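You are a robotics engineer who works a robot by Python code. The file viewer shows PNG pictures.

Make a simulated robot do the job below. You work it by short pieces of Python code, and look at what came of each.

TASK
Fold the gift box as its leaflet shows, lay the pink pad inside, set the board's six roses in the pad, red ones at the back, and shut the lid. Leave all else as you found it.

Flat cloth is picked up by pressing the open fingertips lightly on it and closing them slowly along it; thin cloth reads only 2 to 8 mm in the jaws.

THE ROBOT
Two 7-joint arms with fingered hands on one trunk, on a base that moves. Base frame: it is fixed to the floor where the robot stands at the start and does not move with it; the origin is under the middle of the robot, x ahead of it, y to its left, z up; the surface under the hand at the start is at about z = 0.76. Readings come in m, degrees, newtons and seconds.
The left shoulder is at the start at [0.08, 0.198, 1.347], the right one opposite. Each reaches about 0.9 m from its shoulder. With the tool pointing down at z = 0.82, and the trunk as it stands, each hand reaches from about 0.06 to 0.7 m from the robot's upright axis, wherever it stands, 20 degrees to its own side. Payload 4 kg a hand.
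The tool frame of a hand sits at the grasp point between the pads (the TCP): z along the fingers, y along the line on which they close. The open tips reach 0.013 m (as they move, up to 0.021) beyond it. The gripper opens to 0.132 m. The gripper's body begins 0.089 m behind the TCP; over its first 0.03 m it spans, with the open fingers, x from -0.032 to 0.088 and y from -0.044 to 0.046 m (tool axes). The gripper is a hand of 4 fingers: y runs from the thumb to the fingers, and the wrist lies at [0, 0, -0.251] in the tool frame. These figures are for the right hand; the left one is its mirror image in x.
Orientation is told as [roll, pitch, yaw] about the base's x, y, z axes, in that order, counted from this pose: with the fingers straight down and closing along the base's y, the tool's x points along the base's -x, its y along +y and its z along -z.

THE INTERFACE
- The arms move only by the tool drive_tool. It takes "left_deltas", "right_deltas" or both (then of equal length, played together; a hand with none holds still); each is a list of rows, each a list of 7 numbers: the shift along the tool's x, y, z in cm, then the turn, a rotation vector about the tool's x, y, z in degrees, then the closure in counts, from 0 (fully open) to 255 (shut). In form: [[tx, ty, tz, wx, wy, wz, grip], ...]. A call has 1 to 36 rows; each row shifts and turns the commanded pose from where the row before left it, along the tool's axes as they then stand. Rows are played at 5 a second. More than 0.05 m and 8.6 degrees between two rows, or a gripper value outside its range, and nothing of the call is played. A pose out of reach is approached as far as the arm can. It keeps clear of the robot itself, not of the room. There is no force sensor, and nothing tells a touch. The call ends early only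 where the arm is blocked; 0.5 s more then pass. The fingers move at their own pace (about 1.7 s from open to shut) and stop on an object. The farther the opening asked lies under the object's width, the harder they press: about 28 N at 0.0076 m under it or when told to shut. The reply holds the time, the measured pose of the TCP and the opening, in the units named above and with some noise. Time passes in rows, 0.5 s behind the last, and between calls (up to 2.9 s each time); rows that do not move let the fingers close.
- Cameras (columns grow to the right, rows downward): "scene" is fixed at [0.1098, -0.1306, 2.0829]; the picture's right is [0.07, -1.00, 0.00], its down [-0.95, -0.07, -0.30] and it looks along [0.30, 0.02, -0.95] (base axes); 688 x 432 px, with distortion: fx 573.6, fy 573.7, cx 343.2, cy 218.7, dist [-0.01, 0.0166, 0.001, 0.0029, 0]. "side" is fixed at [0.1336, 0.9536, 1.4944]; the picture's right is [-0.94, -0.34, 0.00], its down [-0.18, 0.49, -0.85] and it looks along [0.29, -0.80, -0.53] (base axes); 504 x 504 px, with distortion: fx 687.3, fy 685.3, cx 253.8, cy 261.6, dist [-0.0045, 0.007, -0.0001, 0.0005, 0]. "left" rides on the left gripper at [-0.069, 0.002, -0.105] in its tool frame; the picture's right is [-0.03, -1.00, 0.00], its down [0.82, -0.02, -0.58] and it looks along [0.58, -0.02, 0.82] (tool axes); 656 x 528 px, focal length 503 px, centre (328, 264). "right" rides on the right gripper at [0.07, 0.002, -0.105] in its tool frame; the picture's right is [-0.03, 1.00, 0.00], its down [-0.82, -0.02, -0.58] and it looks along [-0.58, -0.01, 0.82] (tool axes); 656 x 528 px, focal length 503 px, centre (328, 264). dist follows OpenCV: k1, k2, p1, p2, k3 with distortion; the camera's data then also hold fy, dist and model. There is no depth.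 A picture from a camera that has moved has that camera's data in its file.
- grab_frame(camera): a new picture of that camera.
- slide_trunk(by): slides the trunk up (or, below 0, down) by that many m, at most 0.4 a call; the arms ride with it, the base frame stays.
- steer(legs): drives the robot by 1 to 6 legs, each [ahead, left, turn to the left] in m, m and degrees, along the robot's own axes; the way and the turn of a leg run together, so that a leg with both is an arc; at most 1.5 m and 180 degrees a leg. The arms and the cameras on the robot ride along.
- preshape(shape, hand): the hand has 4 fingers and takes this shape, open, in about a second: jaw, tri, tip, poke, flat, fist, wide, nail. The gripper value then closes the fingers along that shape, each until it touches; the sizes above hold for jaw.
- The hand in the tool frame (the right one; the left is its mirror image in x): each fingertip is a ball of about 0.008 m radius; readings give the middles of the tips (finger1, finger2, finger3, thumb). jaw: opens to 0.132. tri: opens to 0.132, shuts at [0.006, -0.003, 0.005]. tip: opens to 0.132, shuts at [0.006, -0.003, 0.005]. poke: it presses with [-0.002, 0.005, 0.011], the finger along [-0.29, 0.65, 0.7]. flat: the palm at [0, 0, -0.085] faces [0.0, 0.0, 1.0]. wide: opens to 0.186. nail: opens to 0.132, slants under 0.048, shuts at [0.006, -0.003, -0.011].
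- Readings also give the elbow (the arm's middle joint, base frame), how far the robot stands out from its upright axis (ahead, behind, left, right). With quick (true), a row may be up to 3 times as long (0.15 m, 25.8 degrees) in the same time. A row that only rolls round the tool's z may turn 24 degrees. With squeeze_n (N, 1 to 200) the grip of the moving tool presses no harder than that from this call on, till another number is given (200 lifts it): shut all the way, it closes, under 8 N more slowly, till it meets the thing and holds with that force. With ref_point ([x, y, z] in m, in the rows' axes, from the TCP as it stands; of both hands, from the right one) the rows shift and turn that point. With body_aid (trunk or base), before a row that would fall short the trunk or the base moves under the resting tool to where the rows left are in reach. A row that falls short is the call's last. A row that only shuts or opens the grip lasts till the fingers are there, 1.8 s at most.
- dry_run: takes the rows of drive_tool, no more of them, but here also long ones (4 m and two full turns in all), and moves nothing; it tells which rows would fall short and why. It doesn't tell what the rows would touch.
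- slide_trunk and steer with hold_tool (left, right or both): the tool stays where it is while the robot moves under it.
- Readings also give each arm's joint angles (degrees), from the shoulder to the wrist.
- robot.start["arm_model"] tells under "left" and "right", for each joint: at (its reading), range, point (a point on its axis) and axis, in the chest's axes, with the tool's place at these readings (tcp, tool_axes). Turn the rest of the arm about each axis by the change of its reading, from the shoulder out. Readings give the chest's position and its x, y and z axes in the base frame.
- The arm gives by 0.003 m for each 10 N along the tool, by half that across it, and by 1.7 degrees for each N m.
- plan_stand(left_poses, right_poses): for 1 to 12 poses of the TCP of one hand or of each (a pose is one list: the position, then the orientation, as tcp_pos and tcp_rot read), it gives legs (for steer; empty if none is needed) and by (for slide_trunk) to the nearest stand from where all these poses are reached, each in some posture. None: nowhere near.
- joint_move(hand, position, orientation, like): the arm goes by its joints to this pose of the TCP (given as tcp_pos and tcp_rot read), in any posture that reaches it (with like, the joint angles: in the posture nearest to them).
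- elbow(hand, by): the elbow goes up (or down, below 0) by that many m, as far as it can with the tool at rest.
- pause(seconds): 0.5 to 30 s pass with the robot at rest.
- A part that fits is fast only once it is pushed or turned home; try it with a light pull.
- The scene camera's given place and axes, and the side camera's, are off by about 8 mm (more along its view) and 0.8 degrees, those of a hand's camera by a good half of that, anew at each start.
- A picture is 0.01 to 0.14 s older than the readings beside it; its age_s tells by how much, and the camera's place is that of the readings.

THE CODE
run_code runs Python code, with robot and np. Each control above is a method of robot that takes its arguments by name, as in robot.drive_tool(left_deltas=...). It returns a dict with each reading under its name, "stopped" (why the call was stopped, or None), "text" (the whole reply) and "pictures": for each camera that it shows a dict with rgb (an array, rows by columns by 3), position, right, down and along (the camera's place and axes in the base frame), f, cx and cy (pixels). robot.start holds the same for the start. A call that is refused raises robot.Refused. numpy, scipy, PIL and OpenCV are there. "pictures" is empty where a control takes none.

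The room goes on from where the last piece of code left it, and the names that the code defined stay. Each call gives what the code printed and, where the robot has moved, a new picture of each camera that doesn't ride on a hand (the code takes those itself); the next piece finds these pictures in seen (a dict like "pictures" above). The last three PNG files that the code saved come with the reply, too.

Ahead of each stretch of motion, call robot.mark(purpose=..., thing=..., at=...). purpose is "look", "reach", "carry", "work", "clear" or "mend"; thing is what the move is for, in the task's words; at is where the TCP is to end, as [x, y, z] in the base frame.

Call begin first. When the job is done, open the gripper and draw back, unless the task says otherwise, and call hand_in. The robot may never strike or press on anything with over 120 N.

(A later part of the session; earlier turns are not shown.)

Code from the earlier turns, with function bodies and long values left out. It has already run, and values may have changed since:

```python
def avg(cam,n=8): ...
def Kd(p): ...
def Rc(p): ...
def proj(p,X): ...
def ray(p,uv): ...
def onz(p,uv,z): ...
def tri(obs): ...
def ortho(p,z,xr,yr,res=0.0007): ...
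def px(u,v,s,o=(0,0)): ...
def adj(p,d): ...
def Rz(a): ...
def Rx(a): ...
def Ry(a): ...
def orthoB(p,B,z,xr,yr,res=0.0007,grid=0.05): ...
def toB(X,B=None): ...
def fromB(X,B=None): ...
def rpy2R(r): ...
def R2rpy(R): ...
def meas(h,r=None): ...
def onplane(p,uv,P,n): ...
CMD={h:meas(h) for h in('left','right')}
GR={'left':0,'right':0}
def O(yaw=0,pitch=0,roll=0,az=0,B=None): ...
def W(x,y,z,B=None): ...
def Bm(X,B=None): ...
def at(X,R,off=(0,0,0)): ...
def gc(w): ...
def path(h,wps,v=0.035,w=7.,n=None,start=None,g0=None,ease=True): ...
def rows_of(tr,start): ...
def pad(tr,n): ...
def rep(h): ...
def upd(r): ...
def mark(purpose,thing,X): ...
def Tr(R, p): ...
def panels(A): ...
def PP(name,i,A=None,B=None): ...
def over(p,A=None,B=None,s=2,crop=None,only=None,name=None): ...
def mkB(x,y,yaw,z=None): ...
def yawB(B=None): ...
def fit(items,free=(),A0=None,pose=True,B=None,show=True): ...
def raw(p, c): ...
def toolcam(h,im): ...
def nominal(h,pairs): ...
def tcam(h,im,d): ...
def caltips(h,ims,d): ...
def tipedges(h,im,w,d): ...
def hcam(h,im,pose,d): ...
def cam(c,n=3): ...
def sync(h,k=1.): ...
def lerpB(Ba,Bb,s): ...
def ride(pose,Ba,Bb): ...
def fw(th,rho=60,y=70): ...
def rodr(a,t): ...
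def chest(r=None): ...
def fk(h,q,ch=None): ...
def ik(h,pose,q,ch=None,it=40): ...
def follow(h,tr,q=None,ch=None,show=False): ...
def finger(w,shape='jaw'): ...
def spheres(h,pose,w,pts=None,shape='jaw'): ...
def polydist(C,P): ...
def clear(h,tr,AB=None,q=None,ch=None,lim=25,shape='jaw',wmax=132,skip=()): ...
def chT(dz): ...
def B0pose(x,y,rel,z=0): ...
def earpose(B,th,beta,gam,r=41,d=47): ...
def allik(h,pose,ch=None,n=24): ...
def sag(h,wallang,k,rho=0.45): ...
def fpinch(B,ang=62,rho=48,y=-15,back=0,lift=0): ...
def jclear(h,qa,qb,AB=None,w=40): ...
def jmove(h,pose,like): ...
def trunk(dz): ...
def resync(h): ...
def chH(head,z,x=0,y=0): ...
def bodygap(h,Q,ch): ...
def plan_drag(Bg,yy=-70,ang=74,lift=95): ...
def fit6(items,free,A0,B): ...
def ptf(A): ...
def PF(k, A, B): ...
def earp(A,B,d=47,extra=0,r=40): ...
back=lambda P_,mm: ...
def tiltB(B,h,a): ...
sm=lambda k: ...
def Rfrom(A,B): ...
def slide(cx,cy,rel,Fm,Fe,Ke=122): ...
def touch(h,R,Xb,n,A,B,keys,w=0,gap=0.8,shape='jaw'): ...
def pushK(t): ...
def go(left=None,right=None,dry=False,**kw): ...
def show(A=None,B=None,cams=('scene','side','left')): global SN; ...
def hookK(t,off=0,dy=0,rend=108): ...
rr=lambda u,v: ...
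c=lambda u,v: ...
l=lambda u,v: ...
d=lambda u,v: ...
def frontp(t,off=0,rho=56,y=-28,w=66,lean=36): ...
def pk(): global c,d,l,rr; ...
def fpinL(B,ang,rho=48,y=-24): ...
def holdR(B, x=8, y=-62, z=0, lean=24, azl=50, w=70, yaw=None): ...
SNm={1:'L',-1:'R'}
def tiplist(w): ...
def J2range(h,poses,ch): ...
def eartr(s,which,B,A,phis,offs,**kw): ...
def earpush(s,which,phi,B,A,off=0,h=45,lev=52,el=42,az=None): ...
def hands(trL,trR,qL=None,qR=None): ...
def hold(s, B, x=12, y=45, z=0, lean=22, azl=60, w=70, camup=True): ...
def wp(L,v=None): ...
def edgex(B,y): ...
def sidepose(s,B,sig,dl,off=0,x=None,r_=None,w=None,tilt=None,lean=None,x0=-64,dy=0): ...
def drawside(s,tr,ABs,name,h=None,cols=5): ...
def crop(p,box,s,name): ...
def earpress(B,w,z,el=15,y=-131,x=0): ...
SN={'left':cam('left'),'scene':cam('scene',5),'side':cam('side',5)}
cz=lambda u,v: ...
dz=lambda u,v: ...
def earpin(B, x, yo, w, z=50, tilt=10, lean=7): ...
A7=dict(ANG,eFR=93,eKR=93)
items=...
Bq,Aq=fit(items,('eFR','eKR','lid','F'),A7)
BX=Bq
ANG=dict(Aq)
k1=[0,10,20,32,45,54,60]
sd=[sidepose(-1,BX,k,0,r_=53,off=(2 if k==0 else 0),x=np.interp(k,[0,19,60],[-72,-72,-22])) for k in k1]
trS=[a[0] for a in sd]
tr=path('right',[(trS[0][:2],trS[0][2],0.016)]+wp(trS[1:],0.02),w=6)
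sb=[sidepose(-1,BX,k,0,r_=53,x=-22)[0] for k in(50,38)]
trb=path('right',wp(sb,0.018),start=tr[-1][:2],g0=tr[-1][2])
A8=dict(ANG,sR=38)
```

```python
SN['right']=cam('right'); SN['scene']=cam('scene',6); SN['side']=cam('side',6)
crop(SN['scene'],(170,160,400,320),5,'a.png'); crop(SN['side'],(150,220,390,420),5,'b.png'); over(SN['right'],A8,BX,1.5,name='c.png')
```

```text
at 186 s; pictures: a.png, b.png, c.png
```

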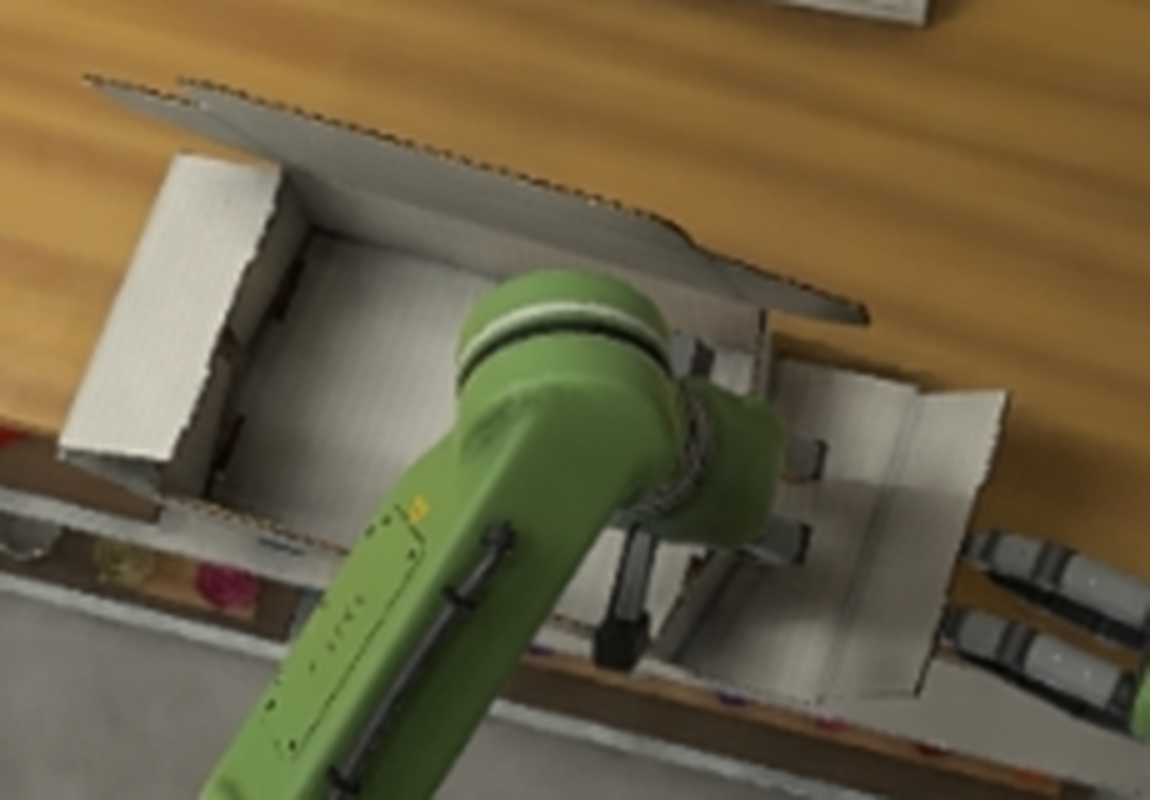

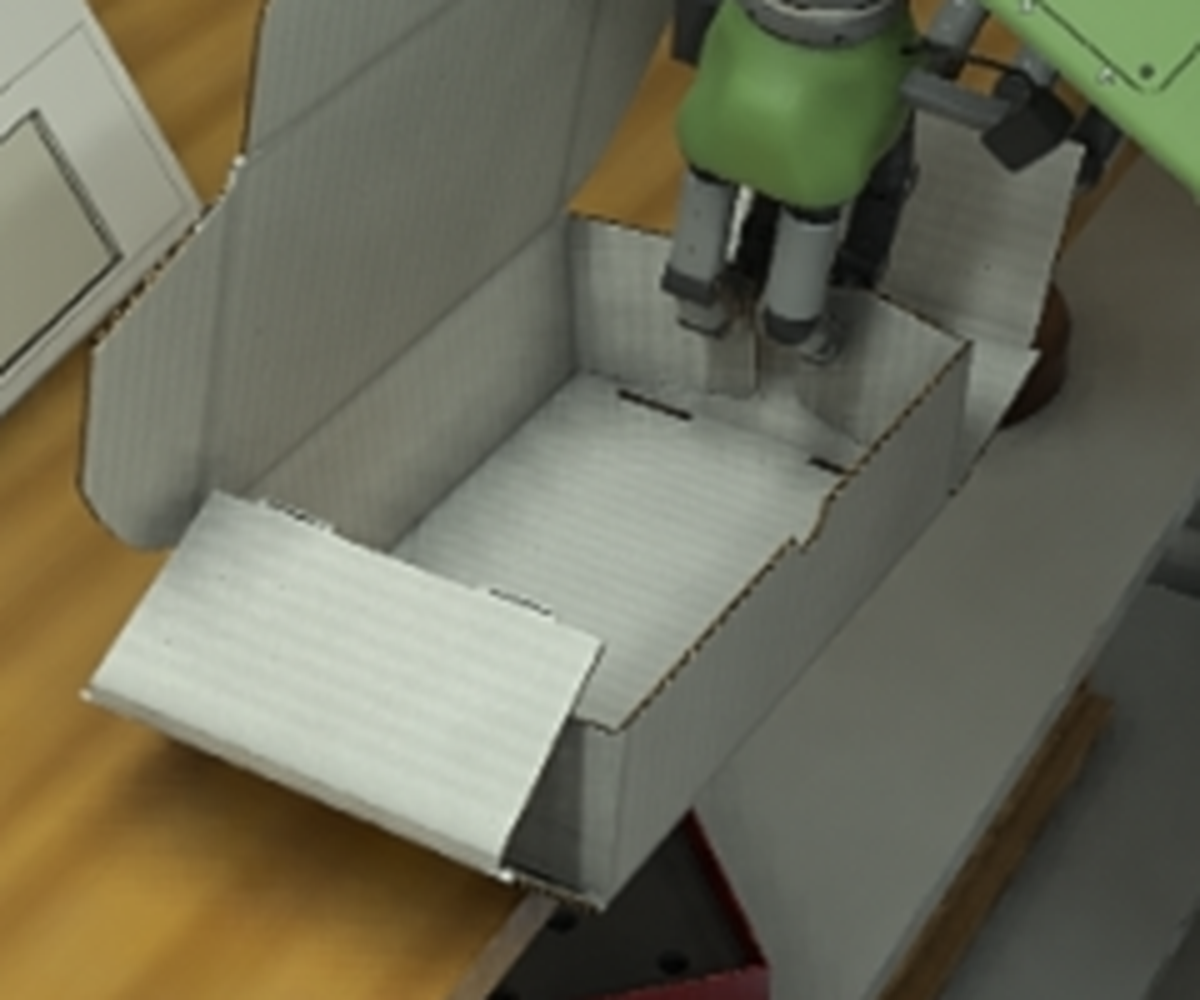

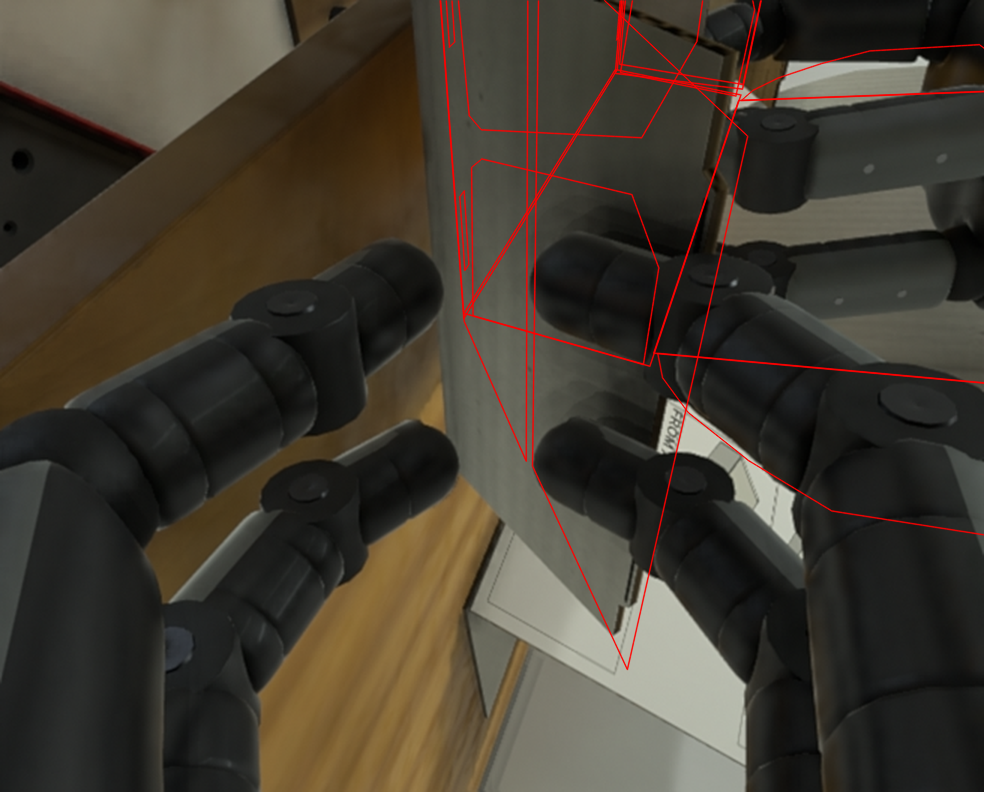

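```python
S=dict(SN); cz=lambda u,v:(S['scene'],px(u,v,5,(170,160))); dz=lambda u,v:(S['side'],px(u,v,5,(150,220))); pk()
items=[dz(655,405)+('slotR1',None),cz(290,290)+('slotL1',None),cz(230,443)+('slotL-1',None),dz(602,910)+('floor',1),dz(618,730)+('F',2),dz(968,342)+('F',8),dz(217,490)+('bL',2),dz(604,638)+('bL',3),dz(84,696)+('sL',2),dz(508,878)+('sL',3),cz(280,167)+('bL',2),cz(170,461)+('bL',3),cz(60,455)+('sL',3),
 cz(1007,392)+('bR',2),cz(917,692)+('bR',3),cz(918,386)+('sR',2),cz(822,702)+('sR',3),dz(1038,352)+('sR',3),dz(1083,147)+('bR',3),rr(615,632)+('bR',2),rr(730,55)+('bR',3),cz(868,320)+('dR',5),cz(85,77)+('dL',5),dz(570,212)+('K',3),l(612,128)+('slotR-1',(0,3)),l(433,362)+('eFR',3),l(466,455)+('eKR',3)]
Bq,Aq=fit(items,('eFR','eKR','lid','F','K','sL','aL','bL','sR','aR','bR'),dict(A8,sL=48,aL=50,bL=50,sR=20,aR=15,bR=15)); print(Bm(Bq[0]),yawB(Bq)-yawB(BX))
over(SN['scene'],Aq,Bq,5,crop=(170,160,400,320),name='a.png'); over(SN['side'],Aq,Bq,5,crop=(150,220,390,420),name='b.png')
drawside(-1,[meas('right')+(GR['right'],)],[(Aq,Bq)],'c.png',cols=1)
```

```text
pose [0.4342 0.0858 0.7624] -12.1 in B0 [-65.8 395.7   0. ] {'eFR': np.float64(77.3), 'eKR': np.float64(82.0), 'lid': np.float64(16.8), 'F': np.float64(84.5), 'K': np.float64(85.6), 'sL': np.float64(44.4), 'aL': np.float64(71.0), 'bL': np.float64(32.3), 'sR': np.float64(19.9), 'aR': np.float64(36.0), 'bR': np.float64(-0.6)} res [9.000e-01 7.000e-01 7.000e-01 1.075e+02 1.700e+00 9.000e-01 9.000e-01
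 1.100e+00 1.100e+00 2.000e-01 1.300e+00 8.000e-01 1.000e-01 6.000e-01
 1.000e-01 3.000e-01 8.000e-01 2.000e-01 2.000e-01 1.300e+00 7.000e-01
 7.000e-01 1.600e+00 1.100e+00 4.000e-01 2.400e+00 1.000e-01]
[7.5 4.5 0. ] -2.6684801803748623
at 186 s; pictures: a.png, b.png, c.png
```

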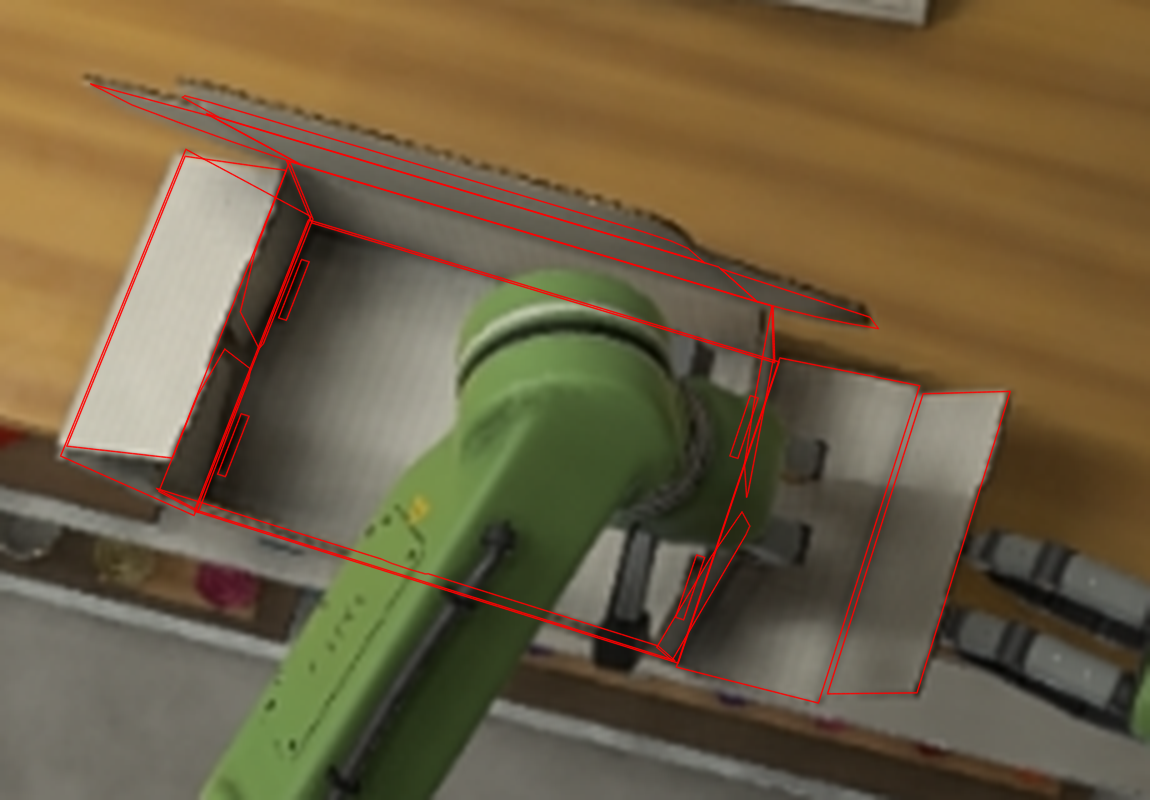

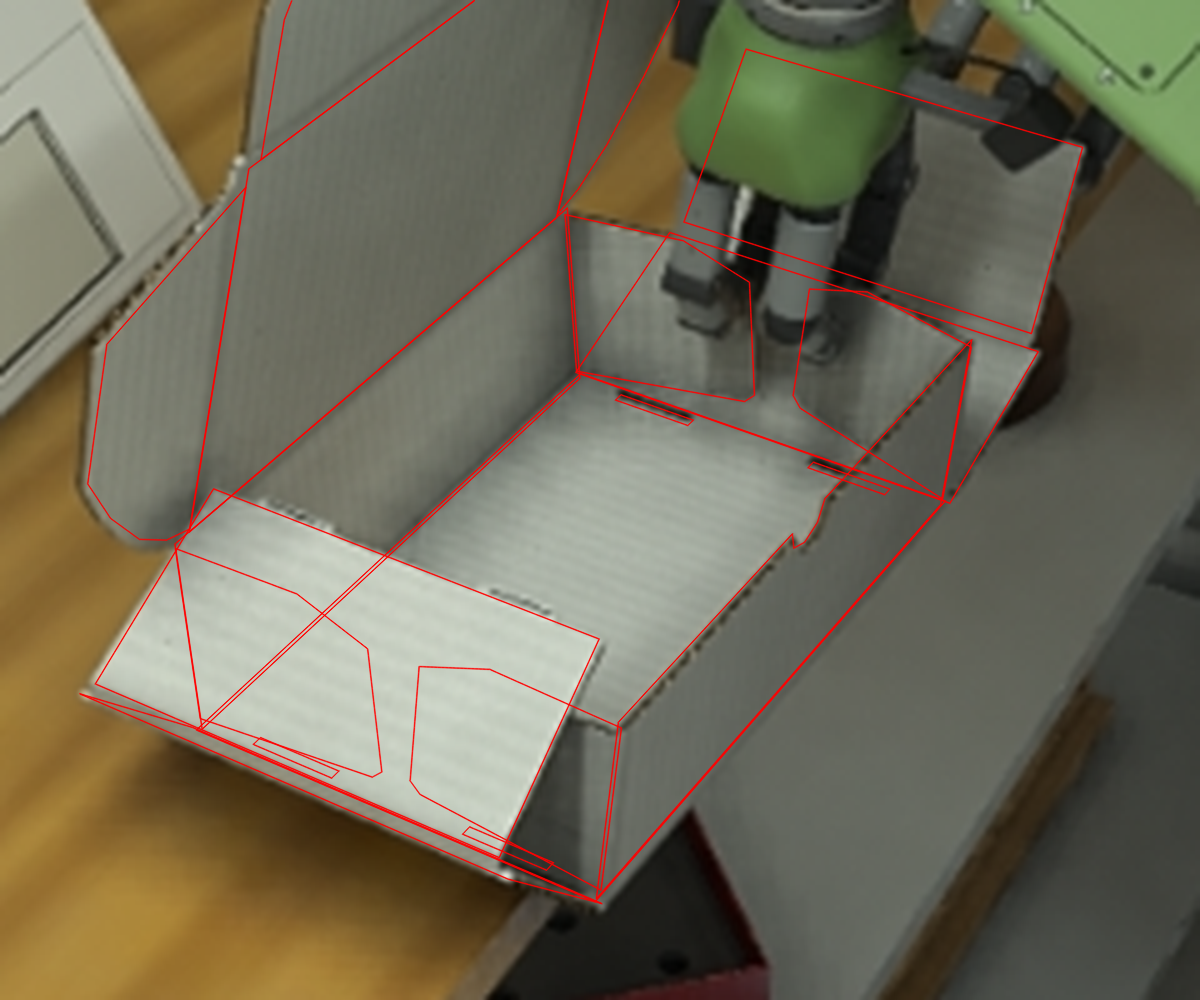

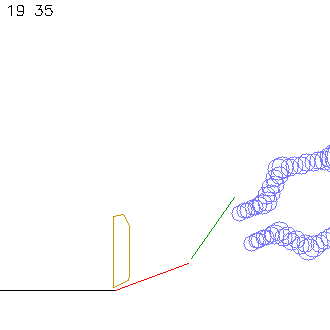

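```python
items=[it for i,it in enumerate(items) if i!=3]+[dz(602,906)+('floor',1)]
Bq,Aq=fit(items[:-1],('eFR','eKR','lid','F','K','sL','bL','sR','bR'),dict(Aq,aL=52,bL=51,aR=18,bR=17)); BX=Bq; ANG=dict(Aq,eFL=80,eKL=80)
def hold2(B,x,y,w=56,lean=10,yaw=180,z=0,roll=0):
    R=O(yaw=yaw,pitch=-lean,roll=roll,B=B); lo=18 if R[2,0]<0 else -18
    return at(W(x,y,9.2+z,B),R,(lo,0,5))+(gc(w),)
A9=dict(ANG,F=70,K=73,lid=14,eFR=56,eKR=63,eFL=68,eKL=70)
pl,Rl=CMD['left']; Hh=hold2(BX,-2,30,z=8)
trL=[(pl,Rl,gc(12)),(pl+[0,0,.004],Rl,gc(24))]; trL+=path('left',[((pl+[0,0,.042],Rl),gc(30)),((W(-12,-60,100),O(yaw=180,pitch=-10,roll=-5)),gc(45)),((W(-2,22,62),Hh[1]),gc(56)),(Hh[:2],Hh[2],0.02)],v=0.035,start=trL[-1][:2],g0=gc(24))
Q=clear('left',trL,(A9,BX),lim=22,skip=('floor','table')); print(len(trL),J2range('left',trL[::3],chest()))
keys=[(20,35),(23,48),(35,52),(50,54),(65,55),(80,56),(90,58),(92,66),(93,76)]
sd=[sidepose(-1,BX,*k,r_=53,x=np.interp(k[0],[20,70],[-22,-6]),lean=np.interp(k[0],[20,90],[10,7])) for k in keys]; trS=[a[0] for a in sd]; ABS=[(dict(A9,**a[1]),BX) for a in sd]
print(Bm(CMD['right'][0]),Bm(trS[0][0])); Q2=clear('right',trS,ABS,lim=14,skip=('bR',)); print(J2range('right',trS,chest()),hands([Hh],trS,Q[-1]))
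drawside(-1,trS,ABS,'a.png')
```

```text
pose [0.4342 0.0857 0.7624] -12.1 in B0 [-65.7 395.6   0. ] {'eFR': np.float64(77.3), 'eKR': np.float64(82.1), 'lid': np.float64(16.8), 'F': np.float64(84.5), 'K': np.float64(85.6), 'sL': np.float64(44.9), 'bL': np.float64(52.0), 'sR': np.float64(20.2), 'bR': np.float64(18.3)} res [0.9 0.8 0.7 1.7 0.9 1.1 1.4 1.2 0.3 1.1 0.8 0.2 0.6 0.1 0.3 0.9 0.3 0.2
 1.3 0.8 0.7 1.7 1.1 0.3 2.3 0.1]
left maxerr 0.1 at 11 margins [ 87.  41.  36.  64. 111.  32. 120.] end [  -2.  -16.   44.   78.   40. -117.  -52.] maxstep 6.0
   {'eKR/tip': (3, 1), 'eFR/tip': (5, 1), 'eFR/fing': (10, 1), 'eKR/fing': (12, 1), 'bL/fing': (17, 10)}
12 [(-20, -2, -26), (-20, 1, -24), (-9, -4, -31), (-2, -5, -30)]
[ -19.5 -249.9   62.4] [ -23.  -246.3   50.6]
right maxerr 0.0 at 3 margins [ 83.  40.  42.  66.  60.  48. 109.] end [ -24.  -17.   53.   74.   55. -112.  -21.] maxstep 8.0
   {'sR/tip': (5, 7), 'eFR/tip': (7, 5), 'eKR/tip': (12, 5), 'eFR/fing': (13, 5)}
[(21, -13, -32), (18, -14, -35), (13, -14, -37), (6, -12, -37), (-2, -10, -35), (-9, -8, -33), (-16, -5, -30), (-20, -2, -27), (-24, 0, -24)] (28, 8, 'fing', 'tip')
at 186 s; pictures: a.png
```

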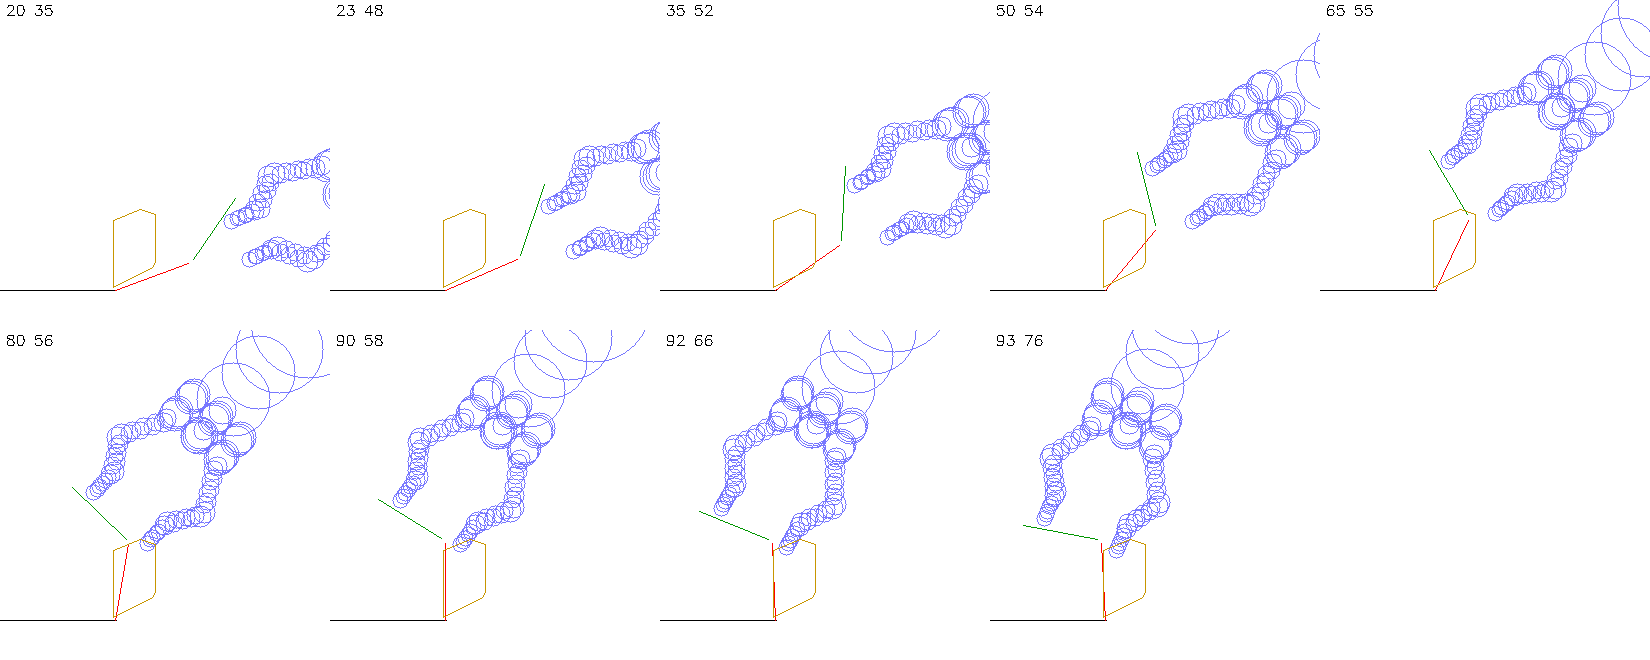

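```python
def sp2(s,B,sig,dl,rho=64,r_=53,offo=0,offi=0,x=-8,lean=6,dy=0,a=None):
    a=(dl/2 if a is None else a); t=lambda an:np.array([np.cos(np.radians(an)),np.sin(np.radians(an))]); nn=lambda an:np.array([np.sin(np.radians(an)),-np.cos(np.radians(an))])
    h0=np.array([120.5,-0.8]); root=h0+74*t(sig)+6*t(sig+a); k=sig+dl
    Pi=root+r_*t(k)+(9.2+offi)*nn(k); Po=h0+rho*t(sig)+(9.2+offo)*nn(sig); v=Po-Pi; w=np.linalg.norm(v)-16; tilt=np.degrees(np.arctan2(-v[1],v[0]))
    R=O(yaw=180 if s==1 else 0,pitch=-lean,roll=-s*tilt,B=B); M=(Pi+Po)/2
    return at(W(x,s*(M[0]+dy),M[1],B),R,(0,0,5+12*np.sin(np.radians(lean))))+(gc(w),),{'s'+SNm[s]:sig,'a'+SNm[s]:a,'b'+SNm[s]:dl-a}
mark('mend','gift box floor',Hh[0]); r=go(left=trL,squeeze_n=25)
show(A9,BX,['scene','side','left'])
```

```text
left tcp(box) [15.3 31.5 26.3] err [0.4 1.5 1.1] [-0.5 -0.3 -0. ] open 0.0559 q [-1.2, -17.8, 46.0, 77.0, 39.7, -116.5, -52.6]
at 189 s; pictures: scene, side, a.png, b.png, c.png
```

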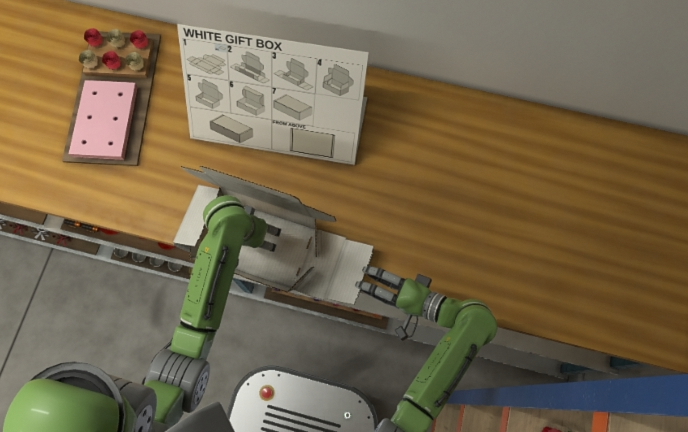

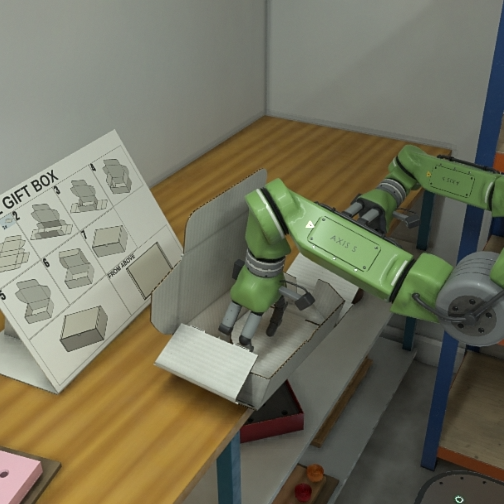

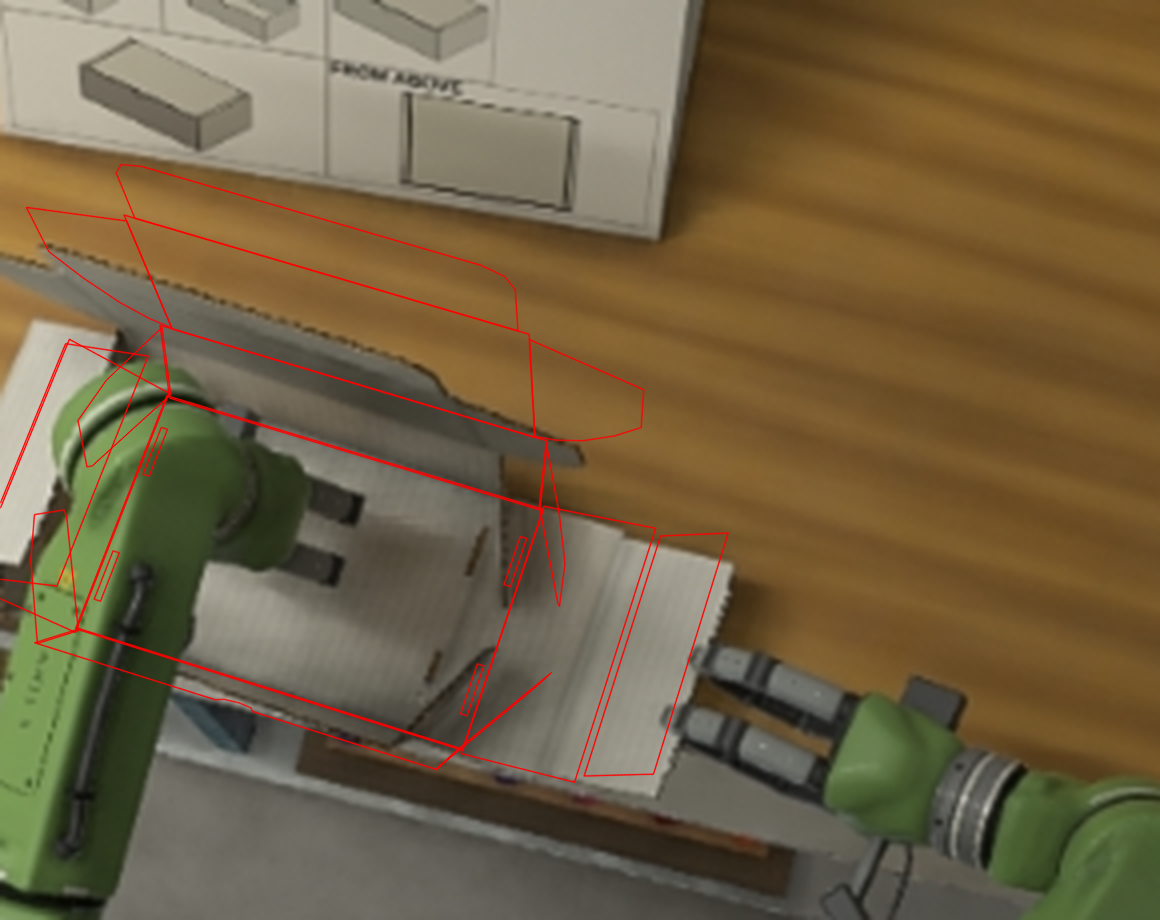

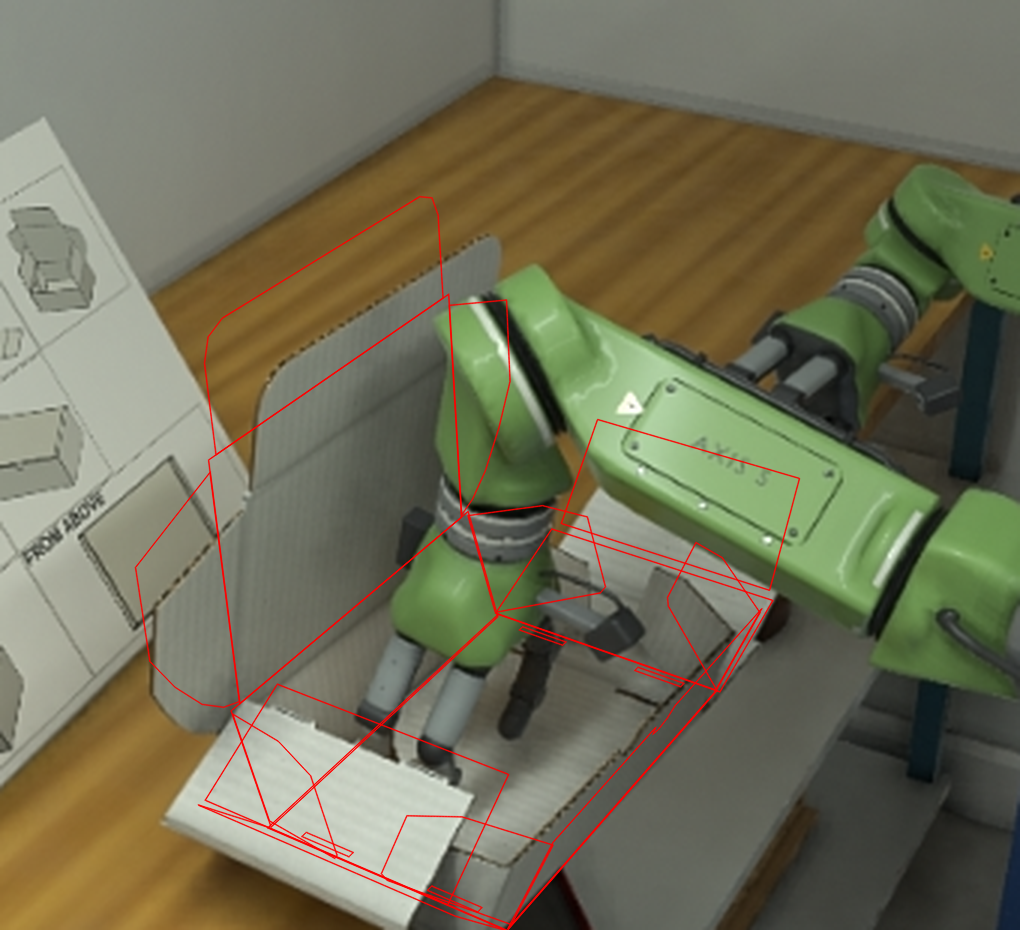

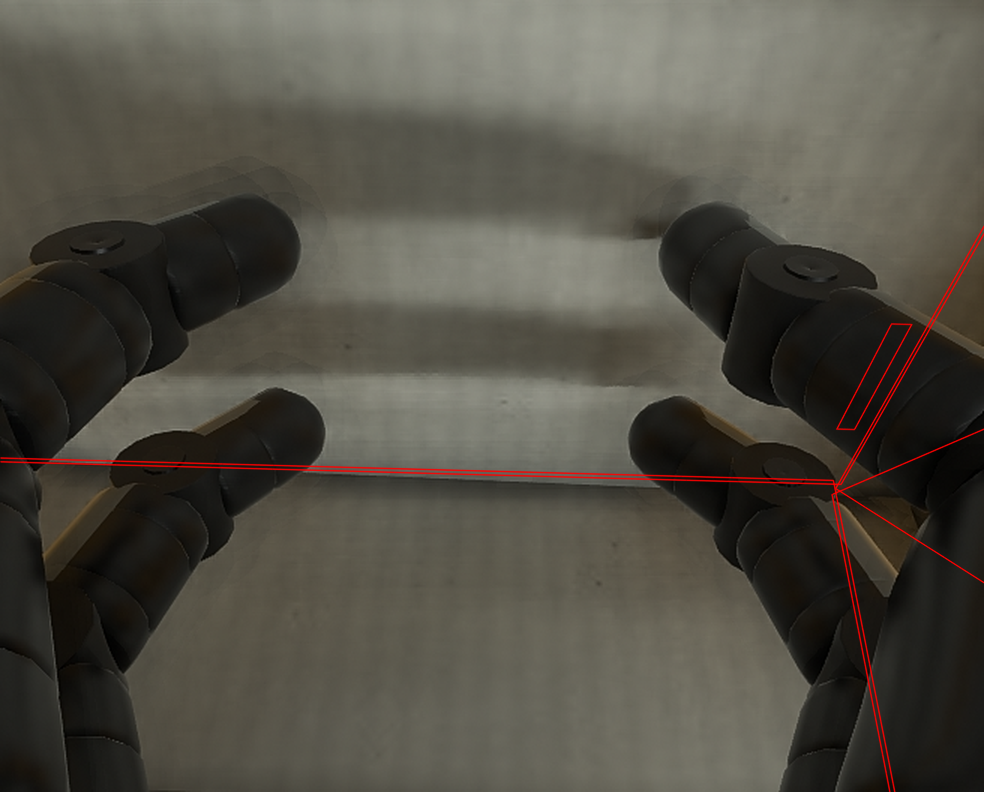

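```python
SN['right']=cam('right'); SN['scene']=cam('scene',6); SN['side']=cam('side',6)
crop(SN['scene'],(160,150,400,320),5,'a.png'); crop(SN['side'],(140,220,390,430),5,'b.png'); crop(SN['right'],(0,0,656,528),1.5,'c.png')
```

```text
at 189 s; pictures: a.png, b.png, c.png
```

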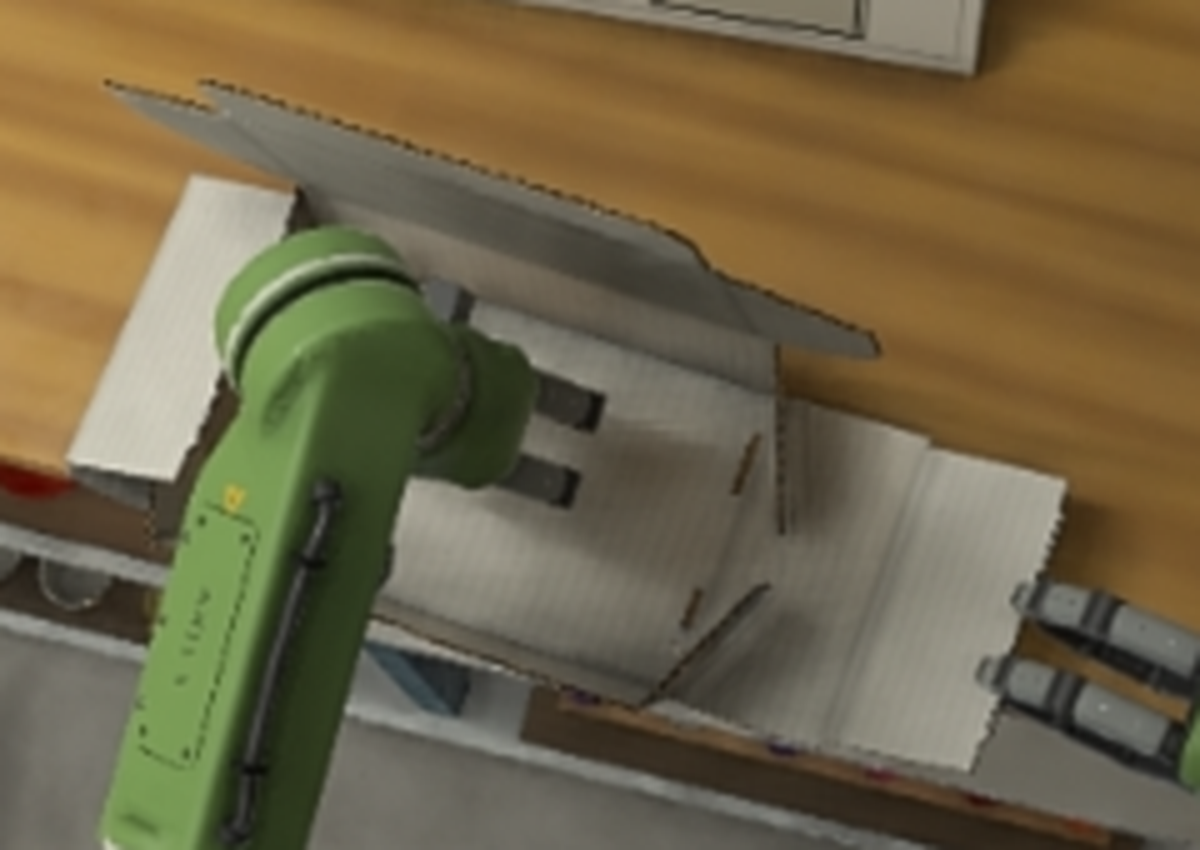

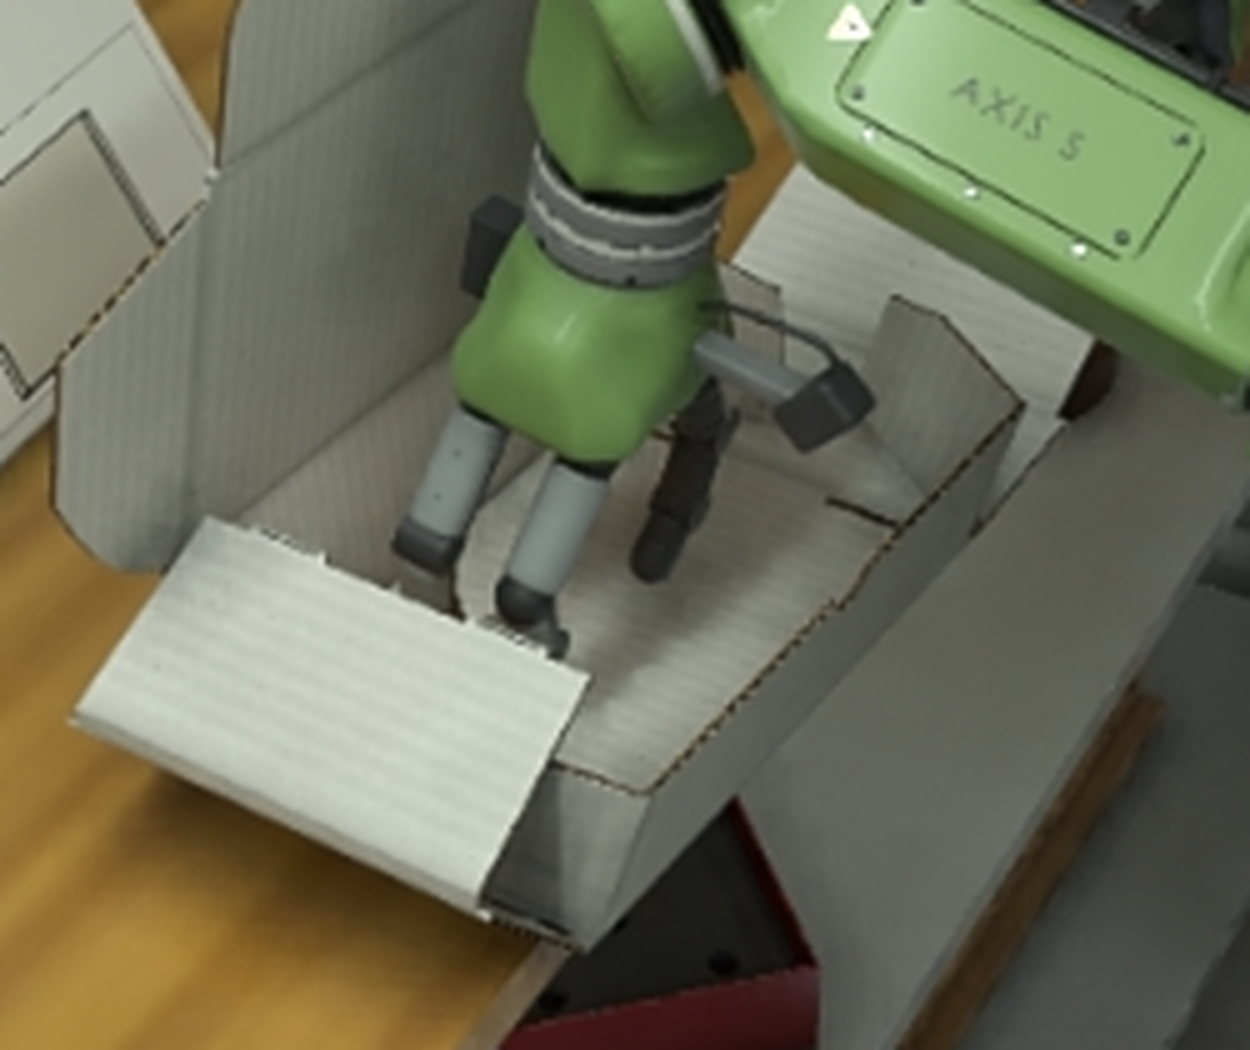

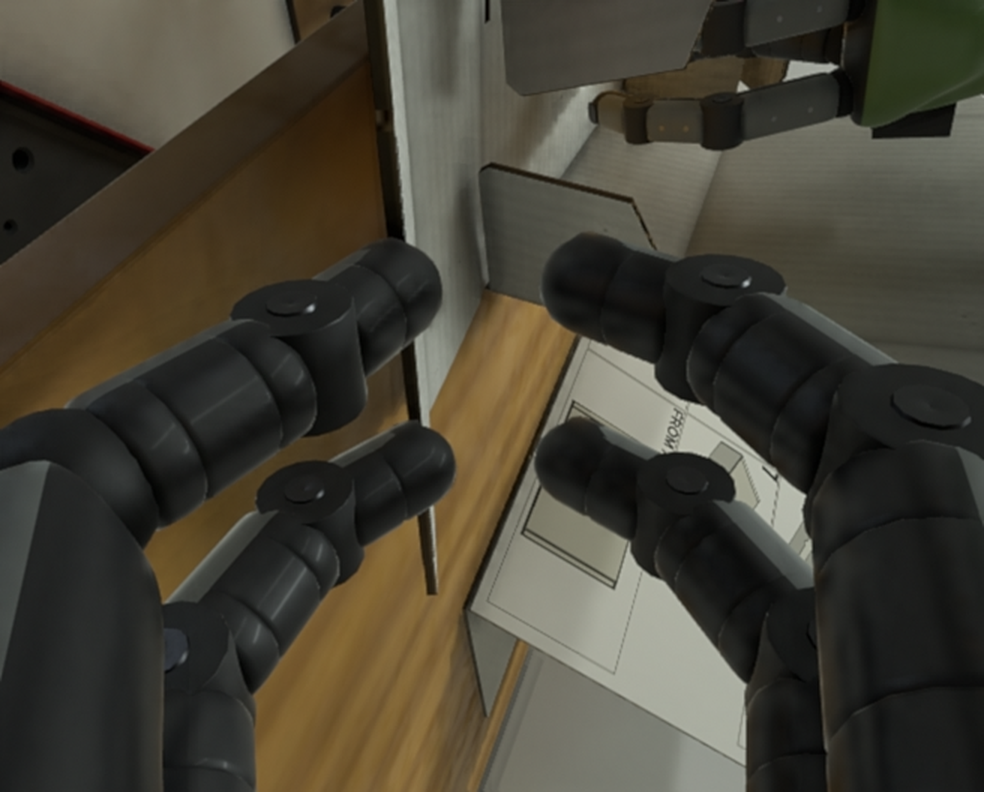

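```python
S=dict(SN); cz=lambda u,v:(S['scene'],px(u,v,5,(160,150))); dz=lambda u,v:(S['side'],px(u,v,5,(140,220))); pk()
items=[cz(747,464)+('slotR1',None),dz(828,500)+('slotR-1',3),dz(587,948)+('floor',1),dz(650,795)+('F',2),dz(1022,404)+('F',8),cz(640,708)+('F',8),dz(206,516)+('bL',2),dz(591,678)+('bL',3),dz(72,720)+('sL',2),dz(487,918)+('sL',3),cz(297,193)+('bL',2),cz(173,478)+('bL',3),
 cz(1067,482)+('bR',2),cz(972,771)+('bR',3),cz(930,438)+('sR',2),dz(1066,423)+('sR',3),rr(432,594)+('bR',2),cz(880,352)+('dR',5),cz(106,82)+('dL',5),cz(777,343)+('K',3),dz(893,296)+('eFR',3),cz(768,586)+('eFR',3),rr(688,65)+('eFR',3),rr(634,200)+('eKR',3),rr(490,165)+('eKR',2),dz(779,290)+('eKR',3)]
items[1]=dz(828,500)+('slotR-1',(0,3))
Bq,Aq=fit(items,('eFR','eKR','lid','F','K','sL','bL','sR','bR'),dict(A9,sR=8,aR=8,bR=8)); print(Bm(Bq[0]),yawB(Bq)-yawB(BX))
over(SN['scene'],Aq,Bq,5,crop=(160,150,400,320),name='a.png'); over(SN['side'],Aq,Bq,5,crop=(140,220,390,430),name='b.png')
drawside(-1,[meas('right')+(GR['right'],)],[(Aq,Bq)],'c.png',cols=1); print(Bm(meas('left')[0],Bq),edgex(Bq,-256),edgex(Bq,120))
```

```text
pose [0.442  0.1086 0.7624] -13.6 in B0 [-61.7 419.4   0. ] {'eFR': np.float64(63.5), 'eKR': np.float64(68.5), 'lid': np.float64(13.6), 'F': np.float64(73.8), 'K': np.float64(85.3), 'sL': np.float64(45.9), 'bL': np.float64(51.2), 'sR': np.float64(6.6), 'bR': np.float64(11.3)} res [3.000e-01 2.000e-01 1.092e+02 1.700e+00 2.000e+00 3.000e-01 2.000e-01
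 8.000e-01 7.000e-01 6.000e-01 5.000e-01 2.000e-01 5.000e-01 1.000e-01
 3.000e-01 1.000e+00 5.000e-01 3.400e+00 1.100e+00 3.000e-01 9.000e-01
 2.000e+00 3.000e-01 2.000e-01 4.000e-01 4.000e-01]
[ 2.8 24.   0. ] -1.4138356441462037
[12.3  7.8 26.3] -31.735436745017637 -60.741760062797056
at 189 s; pictures: a.png, b.png, c.png
```

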